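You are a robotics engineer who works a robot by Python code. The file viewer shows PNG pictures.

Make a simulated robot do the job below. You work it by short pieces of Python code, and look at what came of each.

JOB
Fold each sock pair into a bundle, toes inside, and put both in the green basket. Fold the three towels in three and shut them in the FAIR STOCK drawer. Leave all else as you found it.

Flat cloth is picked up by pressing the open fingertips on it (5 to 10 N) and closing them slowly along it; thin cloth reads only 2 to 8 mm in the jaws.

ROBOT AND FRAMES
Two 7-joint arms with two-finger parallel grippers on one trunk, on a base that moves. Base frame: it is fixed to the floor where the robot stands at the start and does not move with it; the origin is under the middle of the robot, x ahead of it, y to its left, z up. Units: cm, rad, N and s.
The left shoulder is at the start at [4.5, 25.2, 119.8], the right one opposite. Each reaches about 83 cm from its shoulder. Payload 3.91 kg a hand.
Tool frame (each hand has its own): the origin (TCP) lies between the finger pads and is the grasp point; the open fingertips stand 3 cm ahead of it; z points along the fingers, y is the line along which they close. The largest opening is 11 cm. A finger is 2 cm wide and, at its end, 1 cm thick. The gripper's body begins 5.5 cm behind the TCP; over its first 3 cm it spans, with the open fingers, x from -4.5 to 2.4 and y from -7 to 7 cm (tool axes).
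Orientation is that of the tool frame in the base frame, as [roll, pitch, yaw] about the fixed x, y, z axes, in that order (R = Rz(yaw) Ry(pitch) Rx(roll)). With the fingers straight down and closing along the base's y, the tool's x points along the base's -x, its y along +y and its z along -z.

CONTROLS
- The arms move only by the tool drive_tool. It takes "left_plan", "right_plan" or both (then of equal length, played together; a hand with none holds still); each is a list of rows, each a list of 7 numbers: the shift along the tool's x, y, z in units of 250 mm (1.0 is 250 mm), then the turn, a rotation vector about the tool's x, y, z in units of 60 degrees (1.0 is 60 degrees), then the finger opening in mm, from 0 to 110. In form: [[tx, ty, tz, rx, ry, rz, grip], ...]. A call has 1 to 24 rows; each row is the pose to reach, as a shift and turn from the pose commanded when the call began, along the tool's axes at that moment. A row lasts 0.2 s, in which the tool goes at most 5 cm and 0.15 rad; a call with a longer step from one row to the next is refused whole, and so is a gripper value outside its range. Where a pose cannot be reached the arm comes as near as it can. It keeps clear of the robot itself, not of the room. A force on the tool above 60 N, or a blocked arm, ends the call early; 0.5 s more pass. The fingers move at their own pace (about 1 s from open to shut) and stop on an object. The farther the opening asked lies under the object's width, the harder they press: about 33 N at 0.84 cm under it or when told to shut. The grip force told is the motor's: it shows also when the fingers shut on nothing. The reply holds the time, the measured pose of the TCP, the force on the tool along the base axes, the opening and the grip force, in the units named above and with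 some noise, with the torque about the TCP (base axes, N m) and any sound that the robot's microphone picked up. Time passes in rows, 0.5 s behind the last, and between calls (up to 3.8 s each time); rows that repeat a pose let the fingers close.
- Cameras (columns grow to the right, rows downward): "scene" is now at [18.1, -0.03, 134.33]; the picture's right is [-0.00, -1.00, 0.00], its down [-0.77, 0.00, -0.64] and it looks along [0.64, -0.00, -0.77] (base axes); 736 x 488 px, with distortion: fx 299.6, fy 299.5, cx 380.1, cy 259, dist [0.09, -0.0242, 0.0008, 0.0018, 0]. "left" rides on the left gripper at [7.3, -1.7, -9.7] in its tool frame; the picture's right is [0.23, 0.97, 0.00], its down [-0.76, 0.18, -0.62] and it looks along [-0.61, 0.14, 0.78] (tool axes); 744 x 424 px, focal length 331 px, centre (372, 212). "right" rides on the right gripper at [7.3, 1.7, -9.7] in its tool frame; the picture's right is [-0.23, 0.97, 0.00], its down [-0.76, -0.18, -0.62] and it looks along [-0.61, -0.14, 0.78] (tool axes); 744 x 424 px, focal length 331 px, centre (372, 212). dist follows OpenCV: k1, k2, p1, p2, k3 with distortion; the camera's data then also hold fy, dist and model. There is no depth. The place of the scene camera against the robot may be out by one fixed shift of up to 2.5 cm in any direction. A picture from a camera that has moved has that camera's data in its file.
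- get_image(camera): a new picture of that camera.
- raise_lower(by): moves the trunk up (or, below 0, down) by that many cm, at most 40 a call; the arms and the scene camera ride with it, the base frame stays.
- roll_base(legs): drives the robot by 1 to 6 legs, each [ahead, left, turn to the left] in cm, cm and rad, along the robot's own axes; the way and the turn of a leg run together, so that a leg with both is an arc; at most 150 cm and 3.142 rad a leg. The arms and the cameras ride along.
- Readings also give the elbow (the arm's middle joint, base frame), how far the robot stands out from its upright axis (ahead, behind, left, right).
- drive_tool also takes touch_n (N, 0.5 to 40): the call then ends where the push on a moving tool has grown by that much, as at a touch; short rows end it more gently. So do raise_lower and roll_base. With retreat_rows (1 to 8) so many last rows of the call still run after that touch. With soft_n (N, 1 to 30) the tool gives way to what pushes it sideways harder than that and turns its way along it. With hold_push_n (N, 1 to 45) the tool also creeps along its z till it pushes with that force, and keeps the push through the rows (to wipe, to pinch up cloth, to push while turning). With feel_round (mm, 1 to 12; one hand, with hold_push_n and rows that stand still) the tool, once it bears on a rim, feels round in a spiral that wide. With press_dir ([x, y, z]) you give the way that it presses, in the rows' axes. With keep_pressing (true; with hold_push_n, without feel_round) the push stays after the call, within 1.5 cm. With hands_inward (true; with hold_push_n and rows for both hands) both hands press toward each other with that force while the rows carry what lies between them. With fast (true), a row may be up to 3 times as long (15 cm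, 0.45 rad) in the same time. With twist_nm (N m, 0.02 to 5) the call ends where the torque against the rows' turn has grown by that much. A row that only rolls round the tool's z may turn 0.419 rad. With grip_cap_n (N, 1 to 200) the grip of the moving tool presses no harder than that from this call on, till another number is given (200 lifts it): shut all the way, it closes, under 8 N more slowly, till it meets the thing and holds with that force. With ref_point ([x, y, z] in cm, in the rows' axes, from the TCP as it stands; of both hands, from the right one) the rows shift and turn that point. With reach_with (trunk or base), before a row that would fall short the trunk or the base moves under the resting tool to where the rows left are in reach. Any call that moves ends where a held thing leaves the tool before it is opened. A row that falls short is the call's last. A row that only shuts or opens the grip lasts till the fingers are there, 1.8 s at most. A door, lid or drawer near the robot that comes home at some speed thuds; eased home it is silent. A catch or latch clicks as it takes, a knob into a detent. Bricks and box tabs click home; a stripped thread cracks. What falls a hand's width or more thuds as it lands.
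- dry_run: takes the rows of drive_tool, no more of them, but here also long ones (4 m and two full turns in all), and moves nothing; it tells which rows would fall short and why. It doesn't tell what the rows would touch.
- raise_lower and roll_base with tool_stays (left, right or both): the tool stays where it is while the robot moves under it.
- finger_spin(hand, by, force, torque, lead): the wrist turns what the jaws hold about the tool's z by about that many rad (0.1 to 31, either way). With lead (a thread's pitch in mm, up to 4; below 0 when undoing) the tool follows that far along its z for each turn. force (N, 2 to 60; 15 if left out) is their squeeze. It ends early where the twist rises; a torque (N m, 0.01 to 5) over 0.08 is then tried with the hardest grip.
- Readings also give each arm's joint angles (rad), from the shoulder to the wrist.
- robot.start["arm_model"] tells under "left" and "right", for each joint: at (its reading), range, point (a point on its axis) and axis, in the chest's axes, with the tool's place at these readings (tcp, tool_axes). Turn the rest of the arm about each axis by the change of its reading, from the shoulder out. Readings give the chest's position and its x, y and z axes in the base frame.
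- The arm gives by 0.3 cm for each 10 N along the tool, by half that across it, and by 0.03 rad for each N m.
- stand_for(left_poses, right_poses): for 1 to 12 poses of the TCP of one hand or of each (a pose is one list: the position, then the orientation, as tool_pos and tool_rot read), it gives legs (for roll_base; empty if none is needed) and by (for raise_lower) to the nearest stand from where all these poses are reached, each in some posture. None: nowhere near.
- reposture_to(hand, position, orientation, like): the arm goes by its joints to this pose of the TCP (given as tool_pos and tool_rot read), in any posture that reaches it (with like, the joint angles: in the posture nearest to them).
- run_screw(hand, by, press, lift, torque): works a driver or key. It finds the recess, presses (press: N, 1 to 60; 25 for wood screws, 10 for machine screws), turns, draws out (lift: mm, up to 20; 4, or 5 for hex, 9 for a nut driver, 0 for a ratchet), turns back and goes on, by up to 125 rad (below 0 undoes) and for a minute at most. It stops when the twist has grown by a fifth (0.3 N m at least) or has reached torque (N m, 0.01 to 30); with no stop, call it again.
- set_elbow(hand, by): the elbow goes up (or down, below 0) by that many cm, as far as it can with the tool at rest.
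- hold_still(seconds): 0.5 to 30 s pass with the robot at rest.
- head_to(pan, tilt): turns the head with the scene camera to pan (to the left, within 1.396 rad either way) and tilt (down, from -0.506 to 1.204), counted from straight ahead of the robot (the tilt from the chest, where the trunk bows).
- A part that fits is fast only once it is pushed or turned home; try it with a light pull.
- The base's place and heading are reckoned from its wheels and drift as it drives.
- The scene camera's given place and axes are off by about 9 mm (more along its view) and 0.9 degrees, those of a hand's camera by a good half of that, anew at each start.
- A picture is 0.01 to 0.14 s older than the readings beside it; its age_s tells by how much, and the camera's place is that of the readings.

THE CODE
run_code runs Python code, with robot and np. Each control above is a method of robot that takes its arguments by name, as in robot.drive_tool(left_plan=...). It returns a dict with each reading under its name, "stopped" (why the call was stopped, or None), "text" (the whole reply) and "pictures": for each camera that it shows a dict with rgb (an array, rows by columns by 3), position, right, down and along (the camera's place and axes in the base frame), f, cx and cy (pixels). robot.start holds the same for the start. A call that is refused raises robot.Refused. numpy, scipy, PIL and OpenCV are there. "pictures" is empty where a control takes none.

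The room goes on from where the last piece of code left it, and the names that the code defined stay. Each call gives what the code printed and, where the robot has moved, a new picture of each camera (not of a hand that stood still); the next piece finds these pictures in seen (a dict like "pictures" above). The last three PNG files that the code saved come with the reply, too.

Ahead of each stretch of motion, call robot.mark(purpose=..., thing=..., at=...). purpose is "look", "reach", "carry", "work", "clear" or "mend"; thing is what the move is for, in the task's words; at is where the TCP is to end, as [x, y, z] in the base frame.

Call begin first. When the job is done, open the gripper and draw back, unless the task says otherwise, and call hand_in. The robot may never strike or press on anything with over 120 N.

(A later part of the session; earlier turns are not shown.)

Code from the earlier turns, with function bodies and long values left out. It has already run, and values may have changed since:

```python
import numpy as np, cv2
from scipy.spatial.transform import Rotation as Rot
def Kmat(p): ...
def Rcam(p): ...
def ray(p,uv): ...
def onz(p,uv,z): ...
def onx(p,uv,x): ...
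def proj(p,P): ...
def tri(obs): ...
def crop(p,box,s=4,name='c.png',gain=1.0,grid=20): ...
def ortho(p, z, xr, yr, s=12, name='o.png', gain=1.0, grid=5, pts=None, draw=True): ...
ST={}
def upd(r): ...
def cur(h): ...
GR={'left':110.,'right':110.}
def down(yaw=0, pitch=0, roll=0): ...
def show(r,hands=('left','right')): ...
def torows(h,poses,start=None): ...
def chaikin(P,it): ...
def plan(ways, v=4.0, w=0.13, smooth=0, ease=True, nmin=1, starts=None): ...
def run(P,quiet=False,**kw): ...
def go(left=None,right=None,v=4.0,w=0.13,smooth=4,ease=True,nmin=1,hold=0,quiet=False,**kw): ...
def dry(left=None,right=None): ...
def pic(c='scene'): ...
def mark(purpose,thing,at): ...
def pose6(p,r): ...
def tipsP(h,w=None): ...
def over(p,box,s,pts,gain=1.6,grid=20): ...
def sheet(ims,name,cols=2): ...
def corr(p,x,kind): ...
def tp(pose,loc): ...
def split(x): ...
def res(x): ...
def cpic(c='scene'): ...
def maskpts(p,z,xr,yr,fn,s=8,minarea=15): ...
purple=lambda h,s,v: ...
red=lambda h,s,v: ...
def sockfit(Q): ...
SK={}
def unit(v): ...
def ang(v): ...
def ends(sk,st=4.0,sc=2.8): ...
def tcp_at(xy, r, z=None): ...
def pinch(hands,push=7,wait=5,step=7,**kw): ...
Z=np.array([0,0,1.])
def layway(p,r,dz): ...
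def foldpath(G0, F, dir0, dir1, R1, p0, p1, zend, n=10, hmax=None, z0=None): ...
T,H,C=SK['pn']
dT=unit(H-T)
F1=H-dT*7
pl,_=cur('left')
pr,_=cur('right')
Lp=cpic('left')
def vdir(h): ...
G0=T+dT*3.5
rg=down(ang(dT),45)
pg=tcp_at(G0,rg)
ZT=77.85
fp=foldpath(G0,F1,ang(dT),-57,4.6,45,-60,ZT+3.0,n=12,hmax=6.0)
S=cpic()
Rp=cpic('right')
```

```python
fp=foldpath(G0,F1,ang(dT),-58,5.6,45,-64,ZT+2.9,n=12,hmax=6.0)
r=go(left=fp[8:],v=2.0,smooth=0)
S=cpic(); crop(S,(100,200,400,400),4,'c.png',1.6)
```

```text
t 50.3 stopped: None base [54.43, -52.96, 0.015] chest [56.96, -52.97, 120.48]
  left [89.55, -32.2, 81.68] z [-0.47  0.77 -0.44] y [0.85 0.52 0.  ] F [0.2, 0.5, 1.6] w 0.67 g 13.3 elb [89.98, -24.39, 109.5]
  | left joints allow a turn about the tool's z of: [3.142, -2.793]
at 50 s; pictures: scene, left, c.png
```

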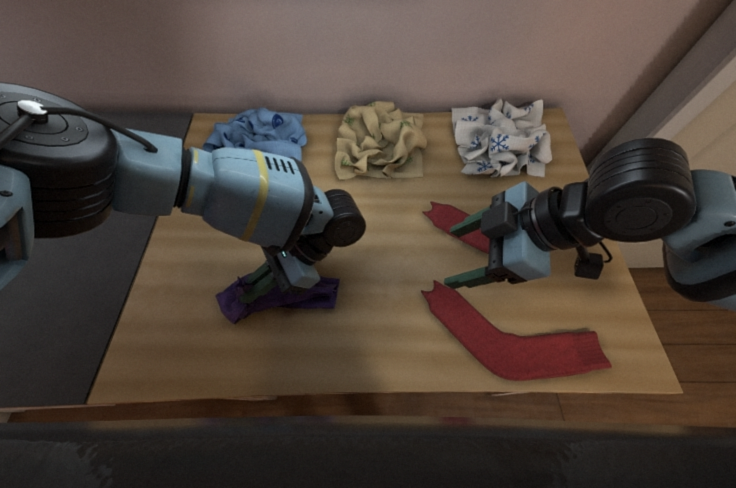

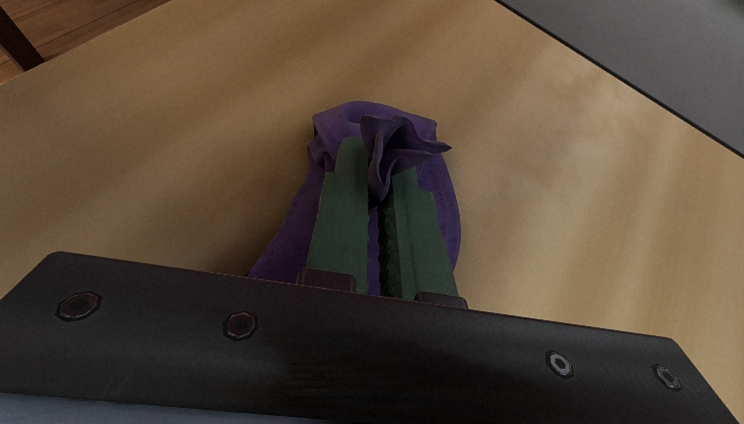

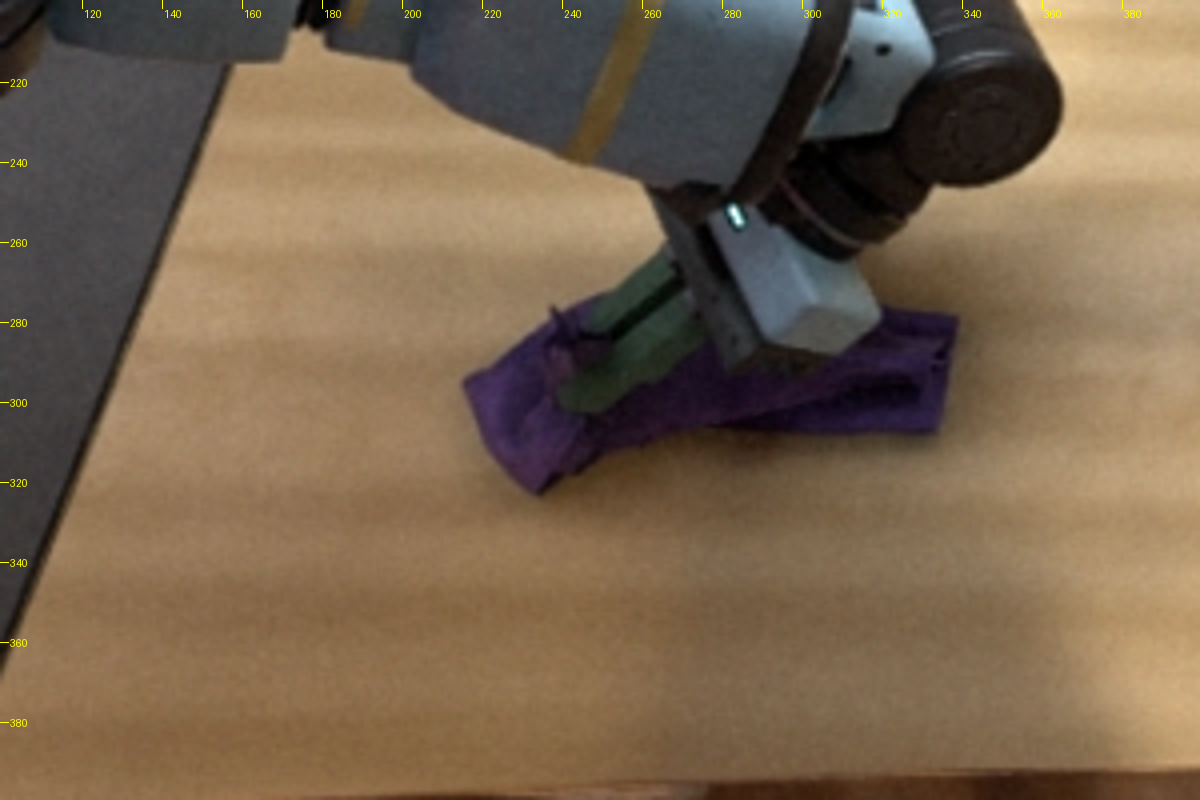

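```python
pl,rl=cur('left'); zt=rl.as_matrix()[:,2]
mark('clear','purple sock pair',[88,-17,92])
r=go(left=[(pl-zt*0.6+Z*0.2,None,22),(pl-zt*4.5+Z*0.8,None,40)],v=1.2,quiet=True)
Lp=cpic('left'); crop(Lp,(200,0,560,260),4,'c2.png',1.8)
r=go(left=[(pl-zt*4.5+Z*7,down(-58,-35),50),([88,-17,92],down(-55,20),60)],v=4,smooth=3)
S=cpic(); ortho(S,ZT+1.5,(70,110),(-60,-5),20,'c.png',1.6)
```

```text
t 55.2 stopped: None base [54.43, -52.97, 0.015] chest [56.89, -53.01, 120.62]
  left [88.01, -16.95, 92.0] z [ 0.2  -0.28 -0.94] y [0.82 0.57 0.  ] F [0.0, 0.0, -0.2] w 6.02 g 0.1 elb [60.3, 5.59, 118.9]
  | left joints allow a turn about the tool's z of: [2.618, -3.142]
at 55 s; pictures: scene, left, c2.png, c.png
```

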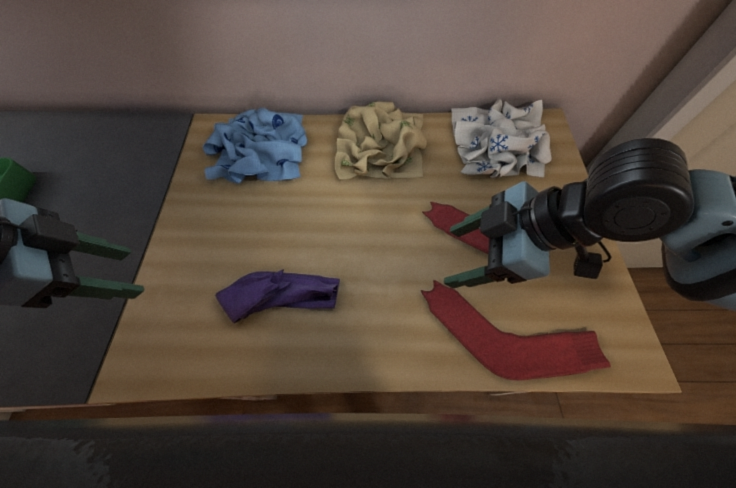

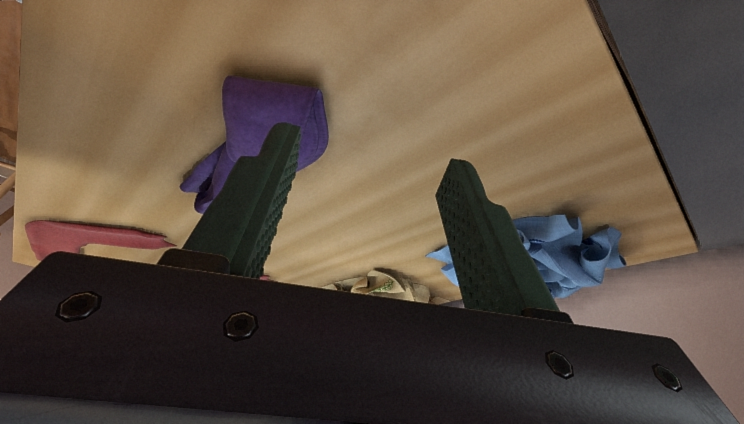

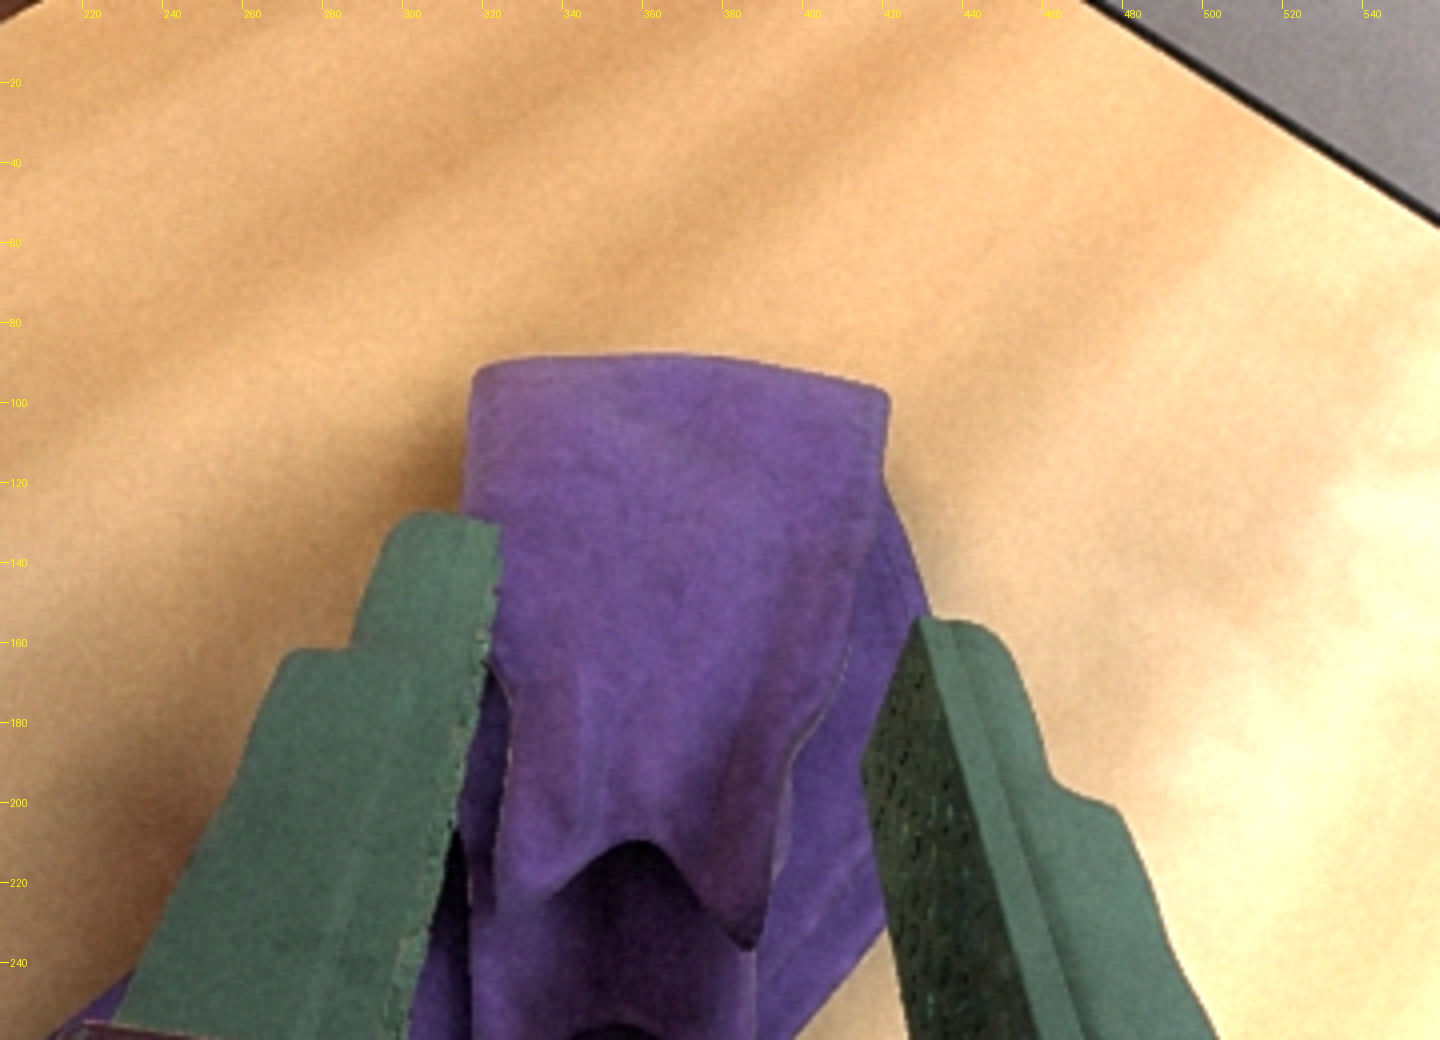

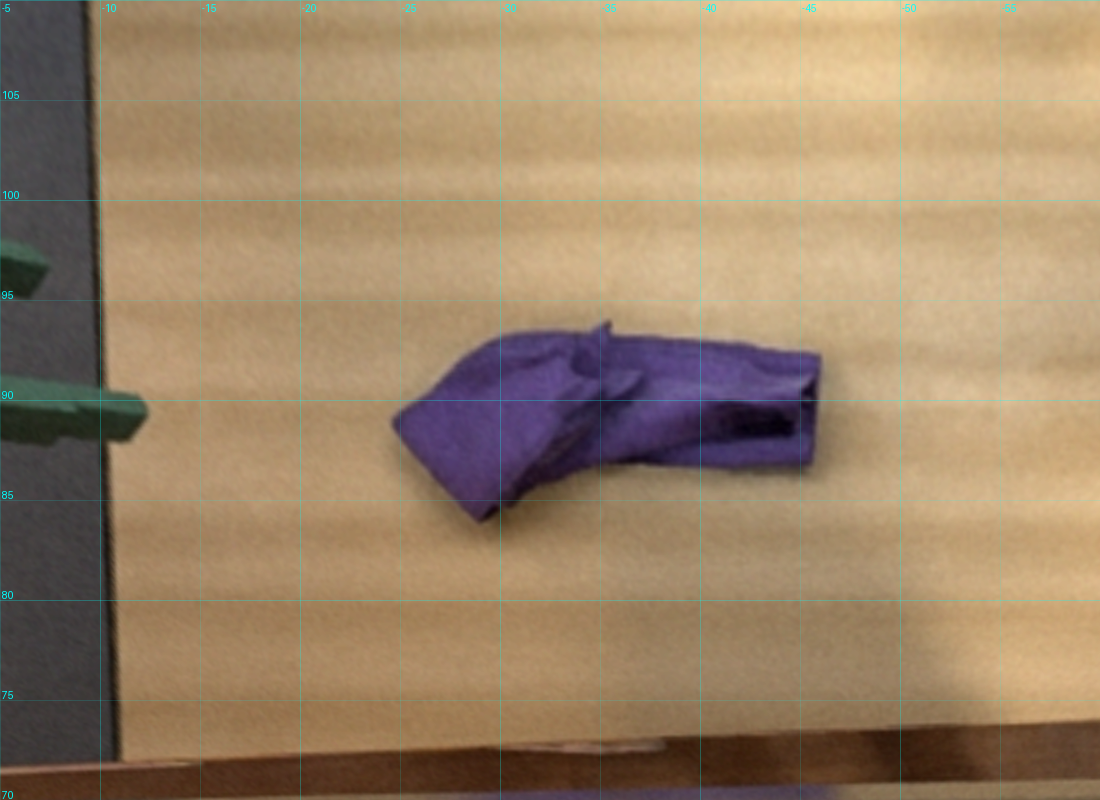

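```python
def foldpath2(G0,F,fdir,y0,y1,R1,p0,p1,zend,n=12,hmax=6.0):
    rs=down(y0,p0); gz0=(tcp_at(G0,rs)+2.1*rs.as_matrix()[:,2]); out=[]
    d1=np.array([np.cos(np.radians(fdir)),np.sin(np.radians(fdir))]); G1=np.r_[F+d1*R1,zend]
    for t in np.linspace(0,1,n+1)[1:]:
        u=(1-np.cos(np.pi*t))/2
        g=gz0*(1-u)+G1*u; g[2]+=(hmax-(G1[2]-ZT)*0.5)*np.sin(np.pi*t)
        r=down(y0+(y1-y0)*t,p0+(p1-p0)*min(1,t*1.15))
        out.append((g-2.1*r.as_matrix()[:,2],r))
    return out
Gc=np.array([89.4,-42.7]); F2=np.array([89.8,-36.2])
rg=down(-93,-56); pg=tcp_at(Gc,rg)
fp=foldpath2(Gc,F2,103,-93,-77,5.2,-56,52,ZT+4.0,hmax=7.0)
rw=([88,-90,93],down(70,20))
r=dry(left=[(pg+[0,8,9],down(-80,-30)),(pg+Z*3,rg),(pg,rg)]+fp,right=[rw]*15)
if 'every row' in r['text']:
    mark('reach','purple sock pair cuffs',pg)
    r=go(left=[(pg+[0,5,9],down(-82,-32),70),(pg+Z*3,rg,78)],right=[(rw[0],rw[1],50),(rw[0],rw[1],50)],v=4.5,smooth=4)
    Lp=cpic('left'); over(Lp,(0,0,744,424),1.5,proj(Lp,[[*Gc,ZT+.6],[*F2,ZT+.6]]),1.4,50).save('c2.png')
```

```text
every row is in reach
t 58.3 stopped: None base [54.43, -52.96, 0.015] chest [56.93, -52.98, 120.54]
  left [89.37, -45.18, 83.42] z [ 0.04  0.83 -0.56] y [ 1.   -0.05 -0.  ] F [0.1, 0.6, 0.1] w 7.81 g 0.0 elb [89.81, -36.3, 112.71]
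  right [87.97, -89.97, 92.94] z [ 0.12  0.32 -0.94] y [-0.94  0.34 -0.01] F [0.2, -0.2, 0.6] w 4.98 g 0.1 elb [61.0, -111.51, 121.2]
  | left joints allow a turn about the tool's z of: [2.967, -2.793] | right joints allow a turn about the tool's z of: [3.665, -2.269]
at 58 s; pictures: scene, right, left, c2.png
```

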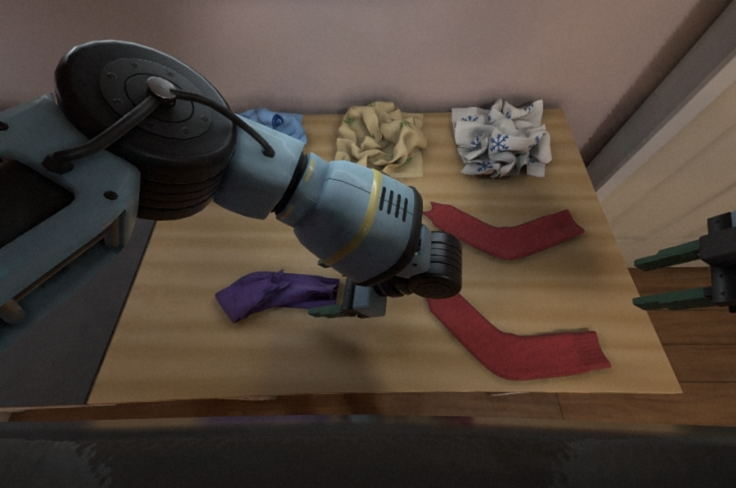

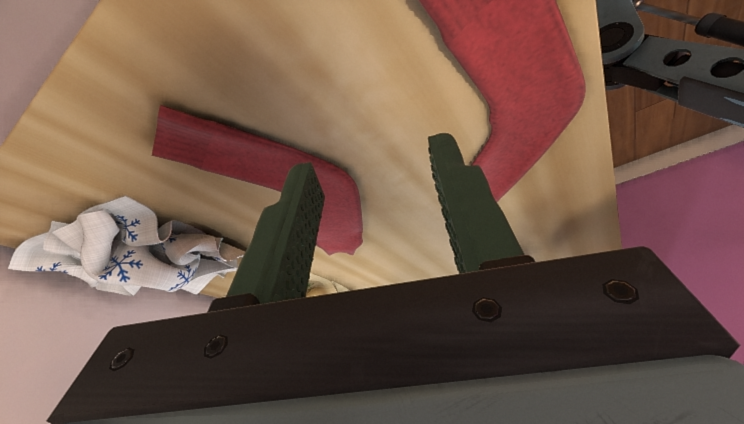

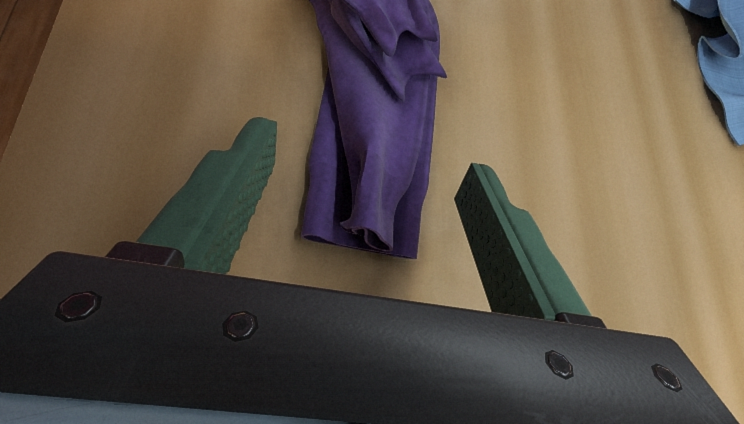

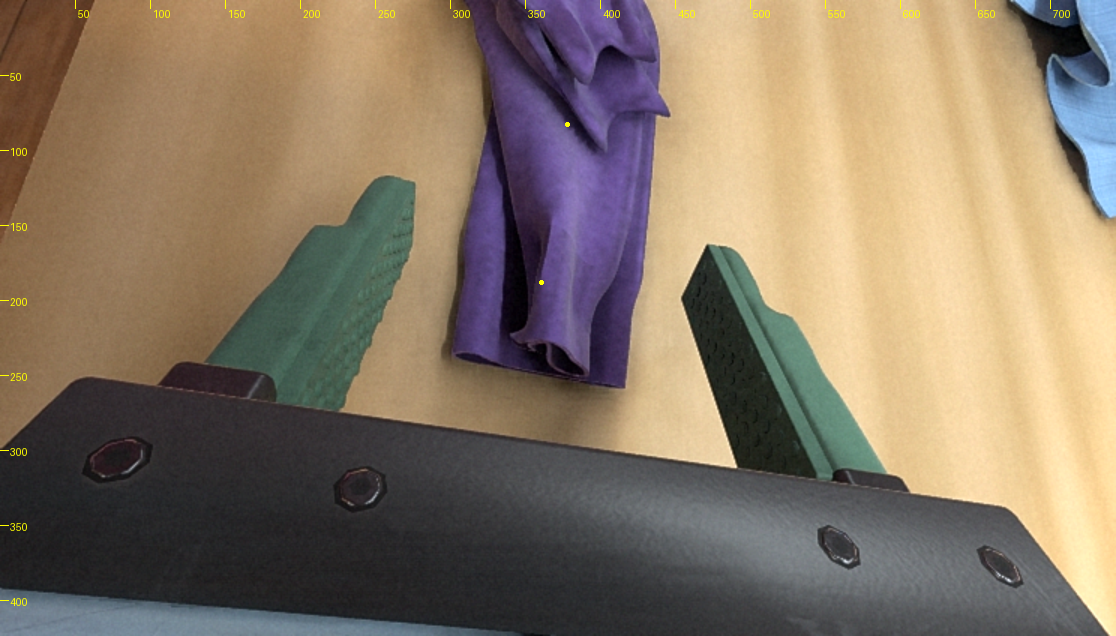

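```python
r=go(left=[(pg+Z*0.4+[0.1,0,0],rg,74)],v=1.6,quiet=True)
r=pinch(['left'],push=4,wait=2,step=12,press_dir=vdir('left'))
if ST['left_width']>0.5:
    fp=foldpath2(Gc,F2,100,-93,-80,5.2,-56,52,ZT+3.8,hmax=7.2)
    mark('work','purple sock pair',fp[-1][0])
    r=go(left=fp,v=2.2,smooth=0)
S=cpic(); crop(S,(140,220,380,380),5,'c.png',1.6)
```

```text
t 67.0 stopped: None base [54.43, -52.96, 0.015] chest [56.94, -52.99, 120.47]
  left [89.27, -45.29, 80.3] z [ 0.04  0.83 -0.56] y [ 1.   -0.05 -0.  ] F [-2.3, -0.8, 3.5] w 0.7 g 11.1 elb [89.08, -37.31, 110.69]
  | left joints allow a turn about the tool's z of: [2.967, -2.793]
t 70.8 stopped: None base [54.43, -52.96, 0.015] chest [56.98, -52.99, 120.44]
  left [88.68, -29.44, 82.85] z [ 0.14 -0.77 -0.62] y [0.99 0.17 0.01] F [0.2, 0.1, 0.4] w 0.67 g 10.3 elb [68.7, 3.29, 112.7]
  | left joints allow a turn about the tool's z of: [1.571, -4.887]
at 71 s; pictures: scene, left, c.png
```

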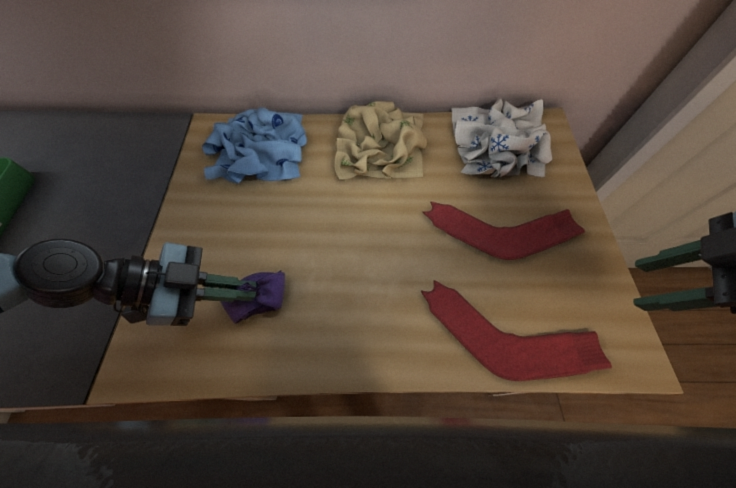

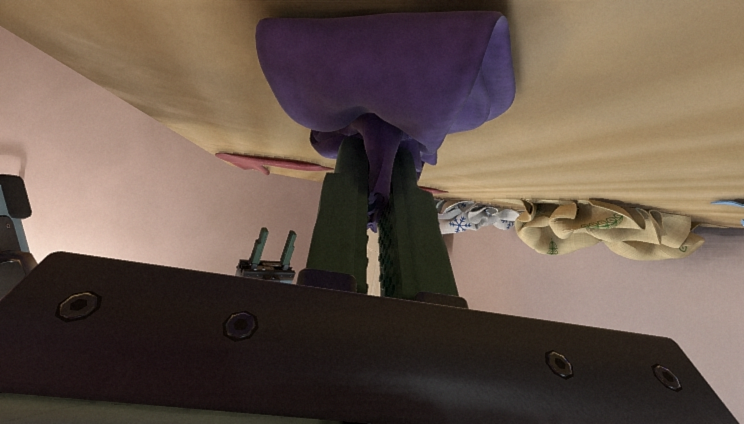

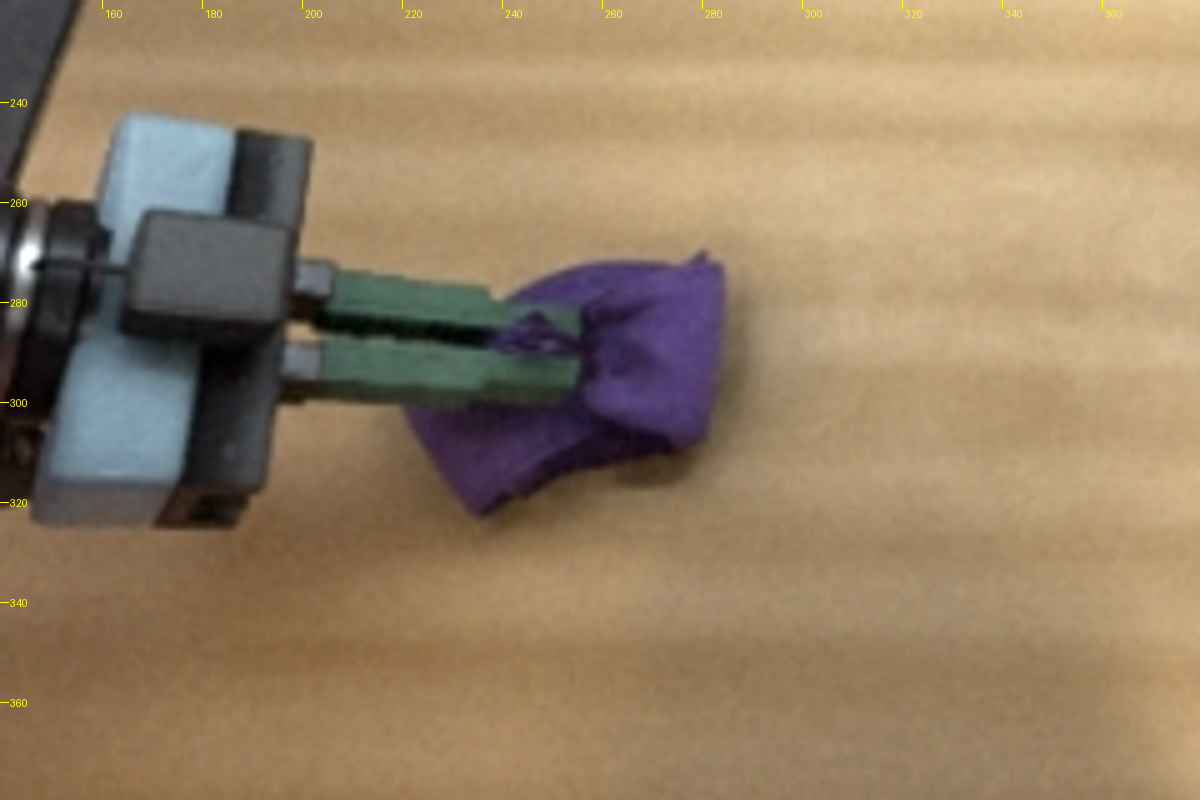

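```python
pl,rl=cur('left'); zt=rl.as_matrix()[:,2]; d=np.array([-0.17,0.985,0])
p1=pl+d*0.9-Z*0.6
r=go(left=[(p1,None,0)],v=1.0,quiet=True)
mark('clear','purple sock bundle',[88,-27,90])
r=go(left=[(p1+d*0.5+Z*0.1,None,22),(p1+d*3.8+Z*0.9,None,44)],v=1.2,quiet=True)
r=go(left=[(p1+d*4.5+Z*5,down(-76,35),70),([88.3,-27.5,90],down(-72,10),100)],v=3.5,smooth=3)
S=cpic(); ortho(S,ZT+1.8,(75,105),(-50,-15),30,'c.png',1.6)
```

```text
t 74.8 stopped: None base [54.43, -52.96, 0.015] chest [56.99, -52.97, 120.44]
  left [88.41, -27.5, 90.07] z [ 0.05 -0.16 -0.98] y [ 0.95  0.31 -0.  ] F [0.1, 0.2, -0.1] w 9.97 g 0.0 elb [73.69, 1.89, 117.49]
  | left joints allow a turn about the tool's z of: [2.967, -3.142]
at 75 s; pictures: scene, left, c.png
```

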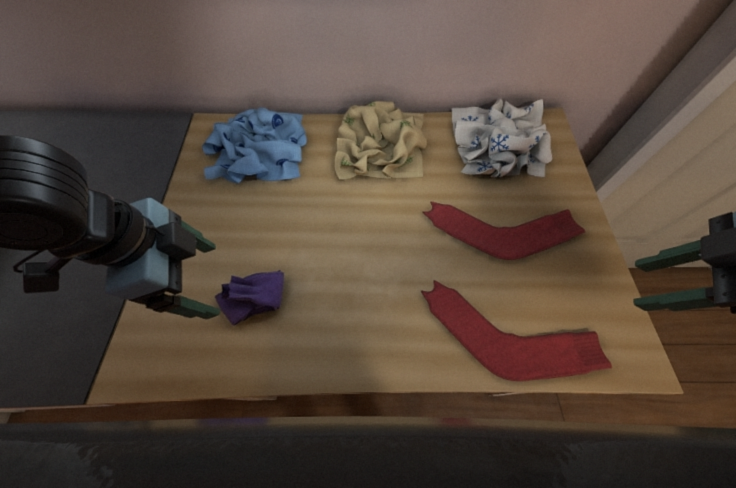

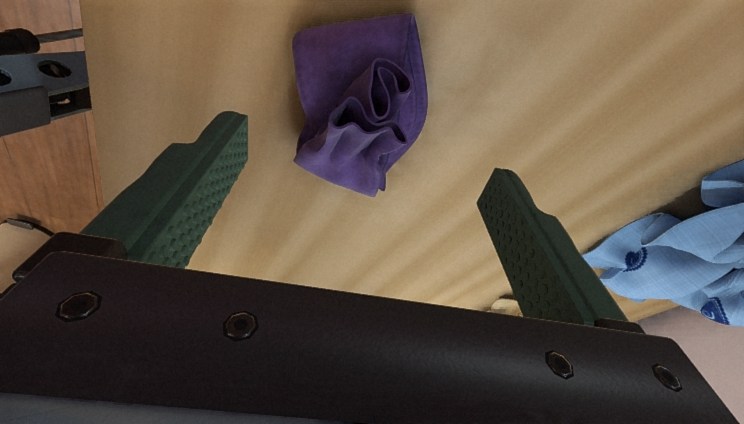

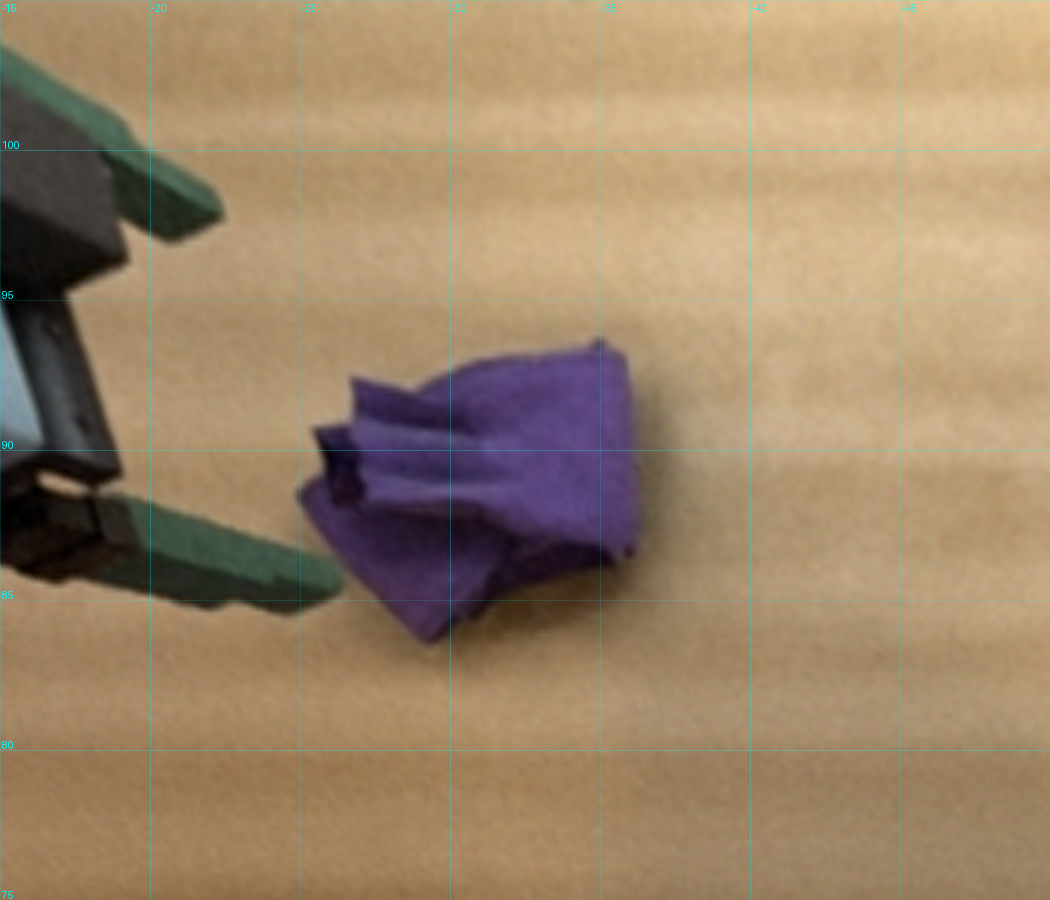

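```python
S=cpic()
RR=sorted(maskpts(S,ZT+.5,(72,120),(-98,-55),red),key=lambda q:q[:,0].mean())
for nm,Q in zip(('rn','rf'),RR):
    T,H,C=SK[nm]=sockfit(Q); print(nm,len(Q)/64,T,H,C,np.linalg.norm(T-H),np.linalg.norm(C-H),ang(H-T),ang(H-C))
(a,ya),(b,yb)=ends(SK['rf']); (a2,ya2),(b2,yb2)=ends(SK['rn'])
ch=unit(b2-a2); n=np.array([ch[1],-ch[0],0]); n*=-np.sign(n[0]); print(a,b,a2,b2,n)
for pl_,pr_ in((12,10),(18,10),(25,5)):
    ra,rb,ra2,rb2=down(ya,pl_),down(yb,pr_),down(ya2,pl_),down(yb2,pr_)
    pa,pb,pa2,pb2=tcp_at(a,ra),tcp_at(b,rb),tcp_at(a2,ra2),tcp_at(b2,rb2)
    r=dry(left=[(pa+Z*8,ra),(pa,ra),(pa+Z*10,ra)]+layway(pa2,ra2,0),right=[(pb+Z*8,rb),(pb,rb),(pb+Z*10,rb)]+layway(pb2,rb2,0))
```

```text
rn 189.46875 [ 91.28 -62.72] [ 79.44 -73.9 ] [ 81.69 -89.41] 16.284046583452632 15.670834929475285 -136.6543590601629 98.25983861641346
rf 187.859375 [108.87 -63.43] [100.36 -77.27] [106.38 -91.58] 16.251558257926906 15.521261300174494 -121.57542756633588 112.80995593438433
[106.78 -66.83] [105.3 -89. ] [ 88.37 -65.47] [ 81.29 -86.64] [-0.95  0.32  0.  ]
left hand would fall short: row 1, 2, 3 (row 1: the arm would meet the robot's body; short by 0.3 cm and 0.0 rad; another posture of the arm reaches the last pose; with reach_with the robot looks for a place from which the rows are in reach)
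right hand would fall short: row 4, 5 (row 4: joint 4 at its end (1 is at the shoulder); short by 5.8 cm and 0.052 rad; another posture of the arm reaches the last pose; with reach_with the robot looks for a place from which the rows are in reach)
left hand would fall short: row 2, 3 (row 2: the arm would meet the robot's body; short by 6.9 cm and 0.0 rad; another posture of the arm reaches the last pose; with reach_with the robot looks for a place from which the rows are in reach)
right hand would fall short: row 4, 5 (row 4: joint 4 at its end (1 is at the shoulder); short by 5.8 cm and 0.052 rad; another posture of the arm reaches the last pose; with reach_with the robot looks for a place from which the rows are in reach)
left hand would fall short: row 2, 3 (row 2: the arm would meet the robot's body; short by 5.9 cm and 0.0 rad; another posture of the arm reaches the last pose; with reach_with the robot looks for a place from which the rows are in reach)
right hand would fall short: row 4, 5, 6 (row 4: joint 4 at its end (1 is at the shoulder); short by 7.0 cm and 0.052 rad; another posture of the arm reaches the last pose; with reach_with the robot looks for a place from which the rows are in reach)
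at 75 s; pictures: scene
```

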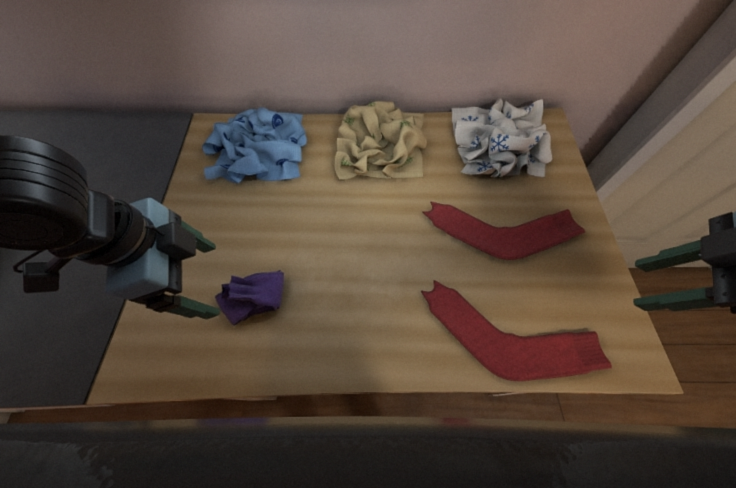

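```python
def sf(L=None,R=None):
    kw={}
    if L: kw['left_poses']=[pose6(*x[:2]) for x in L]
    if R: kw['right_poses']=[pose6(*x[:2]) for x in R]
    r=robot.stand_for(**kw); print(r['text'].replace('\n',' ')); return r
(a,ya),(b,yb)=ends(SK['rn']); (a2,ya2),(b2,yb2)=ends(SK['rf'])
ch=unit(b2-a2); n=np.array([ch[1],-ch[0],0]); n*=-np.sign(n[0])
ra,rb,ra2,rb2=down(ya,5),down(yb,5),down(ya2,0),down(yb2,5)
pa,pb,pa2,pb2=tcp_at(a,ra),tcp_at(b,rb),tcp_at(a2,ra2),tcp_at(b2,rb2)
Lw=[(pa+Z*8,ra),(pa,ra),(pa+Z*10,ra)]+layway(pa2,ra2,0); Rw=[(pb+Z*8,rb),(pb,rb),(pb+Z*10,rb)]+layway(pb2,rb2,0)
dry(left=Lw,right=Rw); sf(Lw,Rw)
T,H,C=SK['rf']; dT=unit(H-T); dC=unit(H-C); F1=H-dT*7.5; F2=H-dC*5; G0=T+dT*3.3; Gc=C+dC*3
fd=ang(F2-F1); print(F1,F2,fd)
toeL=[(tcp_at(G0,down(ang(dT),45)),down(ang(dT),45))]+foldpath2(G0,F1,fd,ang(dT),fd,5,45,-62,ZT+2.9,n=4)
toeR=[(tcp_at(G0,down(ang(dT)+180,-56)),down(ang(dT)+180,-56))]+foldpath2(G0,F1,fd,ang(dT)+180,fd+180,5,-56,50,ZT+2.9,n=4)
cufR=[(tcp_at(Gc,down(ang(dC),45)),down(ang(dC),45))]+foldpath2(Gc,F2,fd+190,ang(dC),fd+190,5.5,45,-60,ZT+3.6,n=4)
print('toeL');sf(toeL,None);print('toeR');sf(None,toeR);print('cufR');sf(None,cufR);print('toeL+cufR');sf(toeL,cufR); print('toeR+cufR'); sf(None,toeR+cufR)
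```

```text
left hand would fall short: row 6, 7 (row 6: the arm would meet the robot's body; short by 4.7 cm and 0.0 rad; no clear posture reaches the last pose from here; it does with the base 10.0 cm ahead and 0.0 to the left; it does with the tool turned by [-0.279, -0.454, 0.0] rad about the base axes; with reach_with the robot looks for a place from which the rows are in reach)
legs: [[0.0, -7.5, 0.0], [0.0, 0.0, -0.262]] by: -10.0
[104.29 -70.88] [102.3  -81.88] -100.24950445053834
toeL
legs: [[7.5, -15.0, 0.0], [0.0, 0.0, -0.524]] by: -10.0
toeR
legs: [[15.0, 0.0, 0.0]] by: -10.0
cufR
legs: [[7.5, 0.0, 0.0]] by: -10.0
toeL+cufR
legs: None by: None
toeR+cufR
legs: [[15.0, 0.0, 0.0]] by: -10.0
at 75 s; pictures: scene
```

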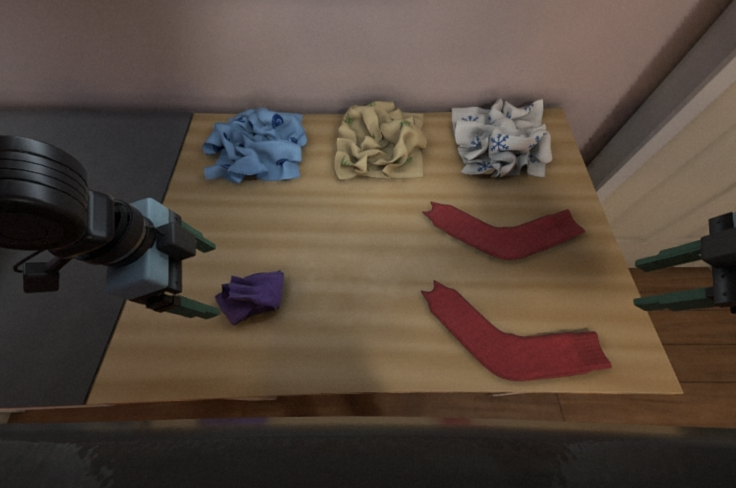

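```python
(a,ya),(b,yb)=ends(SK['rf'],st=4.5); (a2,ya2),(b2,yb2)=ends(SK['rn'],st=4.5)
ch=unit(b2-a2); n=np.array([ch[1],-ch[0],0]); n*=-np.sign(n[0]); print(n)
def lean(r,axis,deg): return Rot.from_rotvec(np.radians(deg)*unit(axis))*r
ax=np.cross(-Z,n)   # turning about ax swings the fingers toward n
def layway2(p,r,dz,l): return [(p+n*8.0+Z*(9.8+dz),lean(r,ax,l)),(p+n*8.6+Z*(7.8+dz),lean(r,ax,l)),(p+n*0.8+Z*(1.6+dz),lean(r,ax,l*0.1)),(p+Z*(1.0+dz),r)]
for pl_,pr_,l in((8,10,20),(3,15,25),(10,20,30),(0,20,30)):
    ra,rb,ra2,rb2=down(ya,pl_),down(yb,pr_),down(ya2,pl_),down(yb2,pr_)
    pa,pb,pa2,pb2=tcp_at(a,ra),tcp_at(b,rb),tcp_at(a2,ra2),tcp_at(b2,rb2)
    print(pl_,pr_,l)
    r=dry(left=[(pa+Z*6+[-3,3,0],ra),(pa,ra),(pa+Z*9+[-3,0,0],ra)]+layway2(pa2,ra2,0,0),right=[(pb+Z*8,rb),(pb,rb),(pb+Z*10,rb)]+layway2(pb2,rb2,0,l))
T,H,C=SK['rn']; dT=unit(H-T); dC=unit(H-C); F1=H-dT*7.5; F2=H-dC*5; G0=T+dT*3.3; Gc=C+dC*3
fd=ang(F2-F1); print(F1,F2,fd)
toeL=[(tcp_at(G0,down(ang(dT),45)),down(ang(dT),45))]+foldpath2(G0,F1,fd,ang(dT),fd,5,45,-62,ZT+2.9,n=4)
toeR=[(tcp_at(G0,down(ang(dT)+180,-56)),down(ang(dT)+180,-56))]+foldpath2(G0,F1,fd,ang(dT)+180,fd+180,5,-56,50,ZT+2.9,n=4)
cufR=[(tcp_at(Gc,down(ang(dC),45)),down(ang(dC),45))]+foldpath2(Gc,F2,fd+190,ang(dC),fd+190,5.5,45,-60,ZT+3.6,n=4)
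print('toeL');sf(toeL,None);print('toeR');sf(None,toeR);print('cufR');sf(None,cufR)
```

```text
[-0.95  0.31  0.  ]
8 10 20
left hand would fall short: row 2, 3 (row 2: the arm would meet the robot's body; short by 3.4 cm and 0.0 rad; another posture of the arm reaches the last pose; with reach_with the robot looks for a place from which the rows are in reach)
3 15 25
left hand would fall short: row 2, 3 (row 2: the arm would meet the robot's body; short by 4.3 cm and 0.0 rad; another posture of the arm reaches the last pose; with reach_with the robot looks for a place from which the rows are in reach)
10 20 30
left hand would fall short: row 2, 3 (row 2: the arm would meet the robot's body; short by 3.1 cm and 0.0 rad; another posture of the arm reaches the last pose; with reach_with the robot looks for a place from which the rows are in reach)
0 20 30
left hand would fall short: row 2, 3 (row 2: the arm would meet the robot's body; short by 4.9 cm and 0.0 rad; another posture of the arm reaches the last pose; with reach_with the robot looks for a place from which the rows are in reach)
[ 84.89 -68.75] [ 80.16 -78.85] -115.1303201803227
toeL
legs: [[0.0, -22.5, 0.0], [0.0, 0.0, -0.262]] by: 0.0
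toeR
legs: [[0.0, 15.0, 0.0]] by: 0.0
cufR
legs: [] by: 0.0
at 75 s; pictures: scene
```

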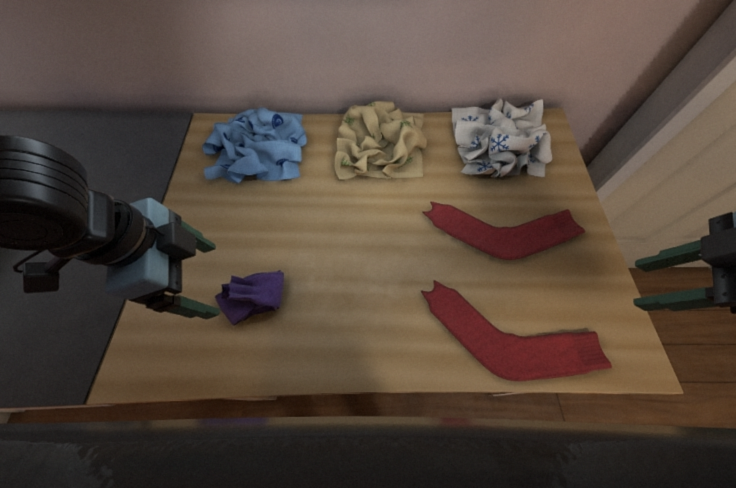

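```python
def dq(left=None,right=None):
    args={}
    for h,x in(('left',left),('right',right)):
        if x is not None: args[h+'_plan']=torows(h,[(a[0],a[1],GR[h]) for a in x])
    t=robot.dry_run(**args)['text']
    return 'OK' if 'every row' in t else ' / '.join(l.split('; with reach_with')[0].split('; another')[0].split('; no clear')[0].replace(' hand would fall short','') for l in t.splitlines() if 'short' in l)
for dy,pl_ in((0,20),(0,30),(15,15),(15,25),(25,20),(25,30)):
    ra=down(ya+dy,pl_); ra2=down(ya2+dy,pl_); pa,pa2=tcp_at(a,ra),tcp_at(a2,ra2)
    print(dy,pl_,dq(left=[(pa+Z*6+[-3,3,0],ra),(pa,ra),(pa+Z*9+[-3,0,0],ra)]+layway2(pa2,ra2,0,0),right=[(pb+Z*8,rb),(pb,rb),(pb+Z*10,rb)]+layway2(pb2,rb2,0,25)))
for dy,p0,p1 in((0,-56,50),(0,-45,50),(-15,-50,50),(15,-50,50),(0,-38,52)):
    y0=ang(dT)+180+dy
    toeR=[(tcp_at(G0,down(y0,-20))+Z*8,down(y0,-20)),(tcp_at(G0,down(y0,p0)),down(y0,p0))]+foldpath2(G0,F1,fd,y0,fd+180+dy,5,p0,p1,ZT+2.9,n=6)
    print('toeR',dy,p0,dq(right=toeR,left=[([88,-20,92],down(-72,10))]*8))
```

```text
0 20 left: row 2, 3 (row 2: the arm would meet the robot's body; short by 2.2 cm and 0.0 rad
0 30 left: row 2, 3 (row 2: the arm is stretched; short by 2.2 cm and 0.0 rad
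15 15 left: row 2 (row 2: the arm would meet the robot's body; short by 0.6 cm and 0.0 rad
15 25 OK
25 20 OK
25 30 OK
toeR 0 -56 OK
toeR 0 -45 OK
toeR -15 -50 right: row 6, 7 (row 6: joint 4 at its end (1 is at the shoulder); short by 0.9 cm and 0.087 rad
toeR 15 -50 OK
toeR 0 -38 OK
at 75 s; pictures: scene
```

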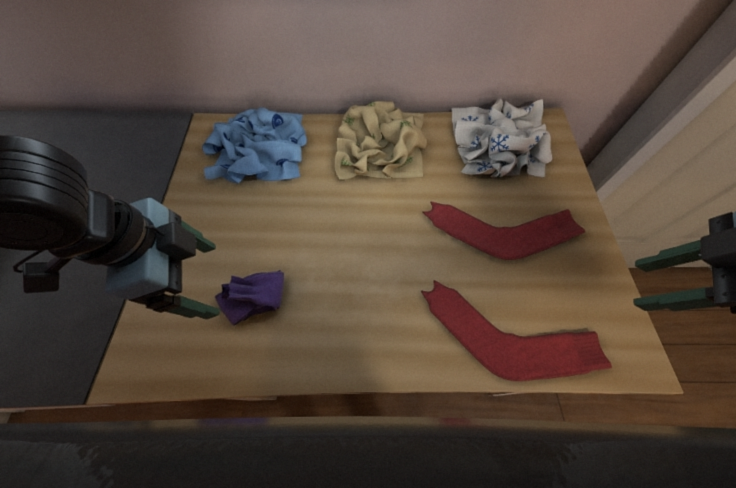

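```python
ra,ra2=down(ya+18,24),down(ya2+18,24); rb,rb2=down(yb,12),down(yb2,12)
pa,pb,pa2,pb2=tcp_at(a,ra),tcp_at(b,rb),tcp_at(a2,ra2),tcp_at(b2,rb2)
mark('reach','red sock',pa)
r=go(left=[(pa+[-3,4,8],ra,55),(pa+Z*0.9,ra,48)],right=[(pb+[-3,0,8],rb,48),(pb+Z*1.2,rb,44)],v=4.2)
Lp,Rp=cpic('left'),cpic('right')
sheet([over(Lp,(0,0,744,424),1.2,proj(Lp,[[*a,ZT+.4],[*SK['rf'][0],ZT+.4]]),1.2,50),over(Rp,(0,0,744,424),1.2,proj(Rp,[[*b,ZT+.4],[*SK['rf'][2],ZT+.4]]),1.2,50)],'c.png',1)
```

```text
t 78.0 stopped: None base [54.43, -52.96, 0.015] chest [56.91, -52.98, 120.6]
  left [106.69, -66.09, 81.86] z [-0.1  -0.39 -0.91] y [ 0.97 -0.24 -0.  ] F [0.0, 0.2, -0.1] w 4.68 g 0.0 elb [88.11, -37.2, 107.99]
  right [105.58, -89.63, 82.16] z [-0.08  0.19 -0.98] y [-0.92 -0.38  0.01] F [-0.1, -0.1, 0.2] w 4.17 g 0.1 elb [78.08, -102.12, 106.22]
  | left joints allow a turn about the tool's z of: [1.92, -4.014] | right joints allow a turn about the tool's z of: [4.712, -1.396]
at 78 s; pictures: scene, right, left, c.png
```

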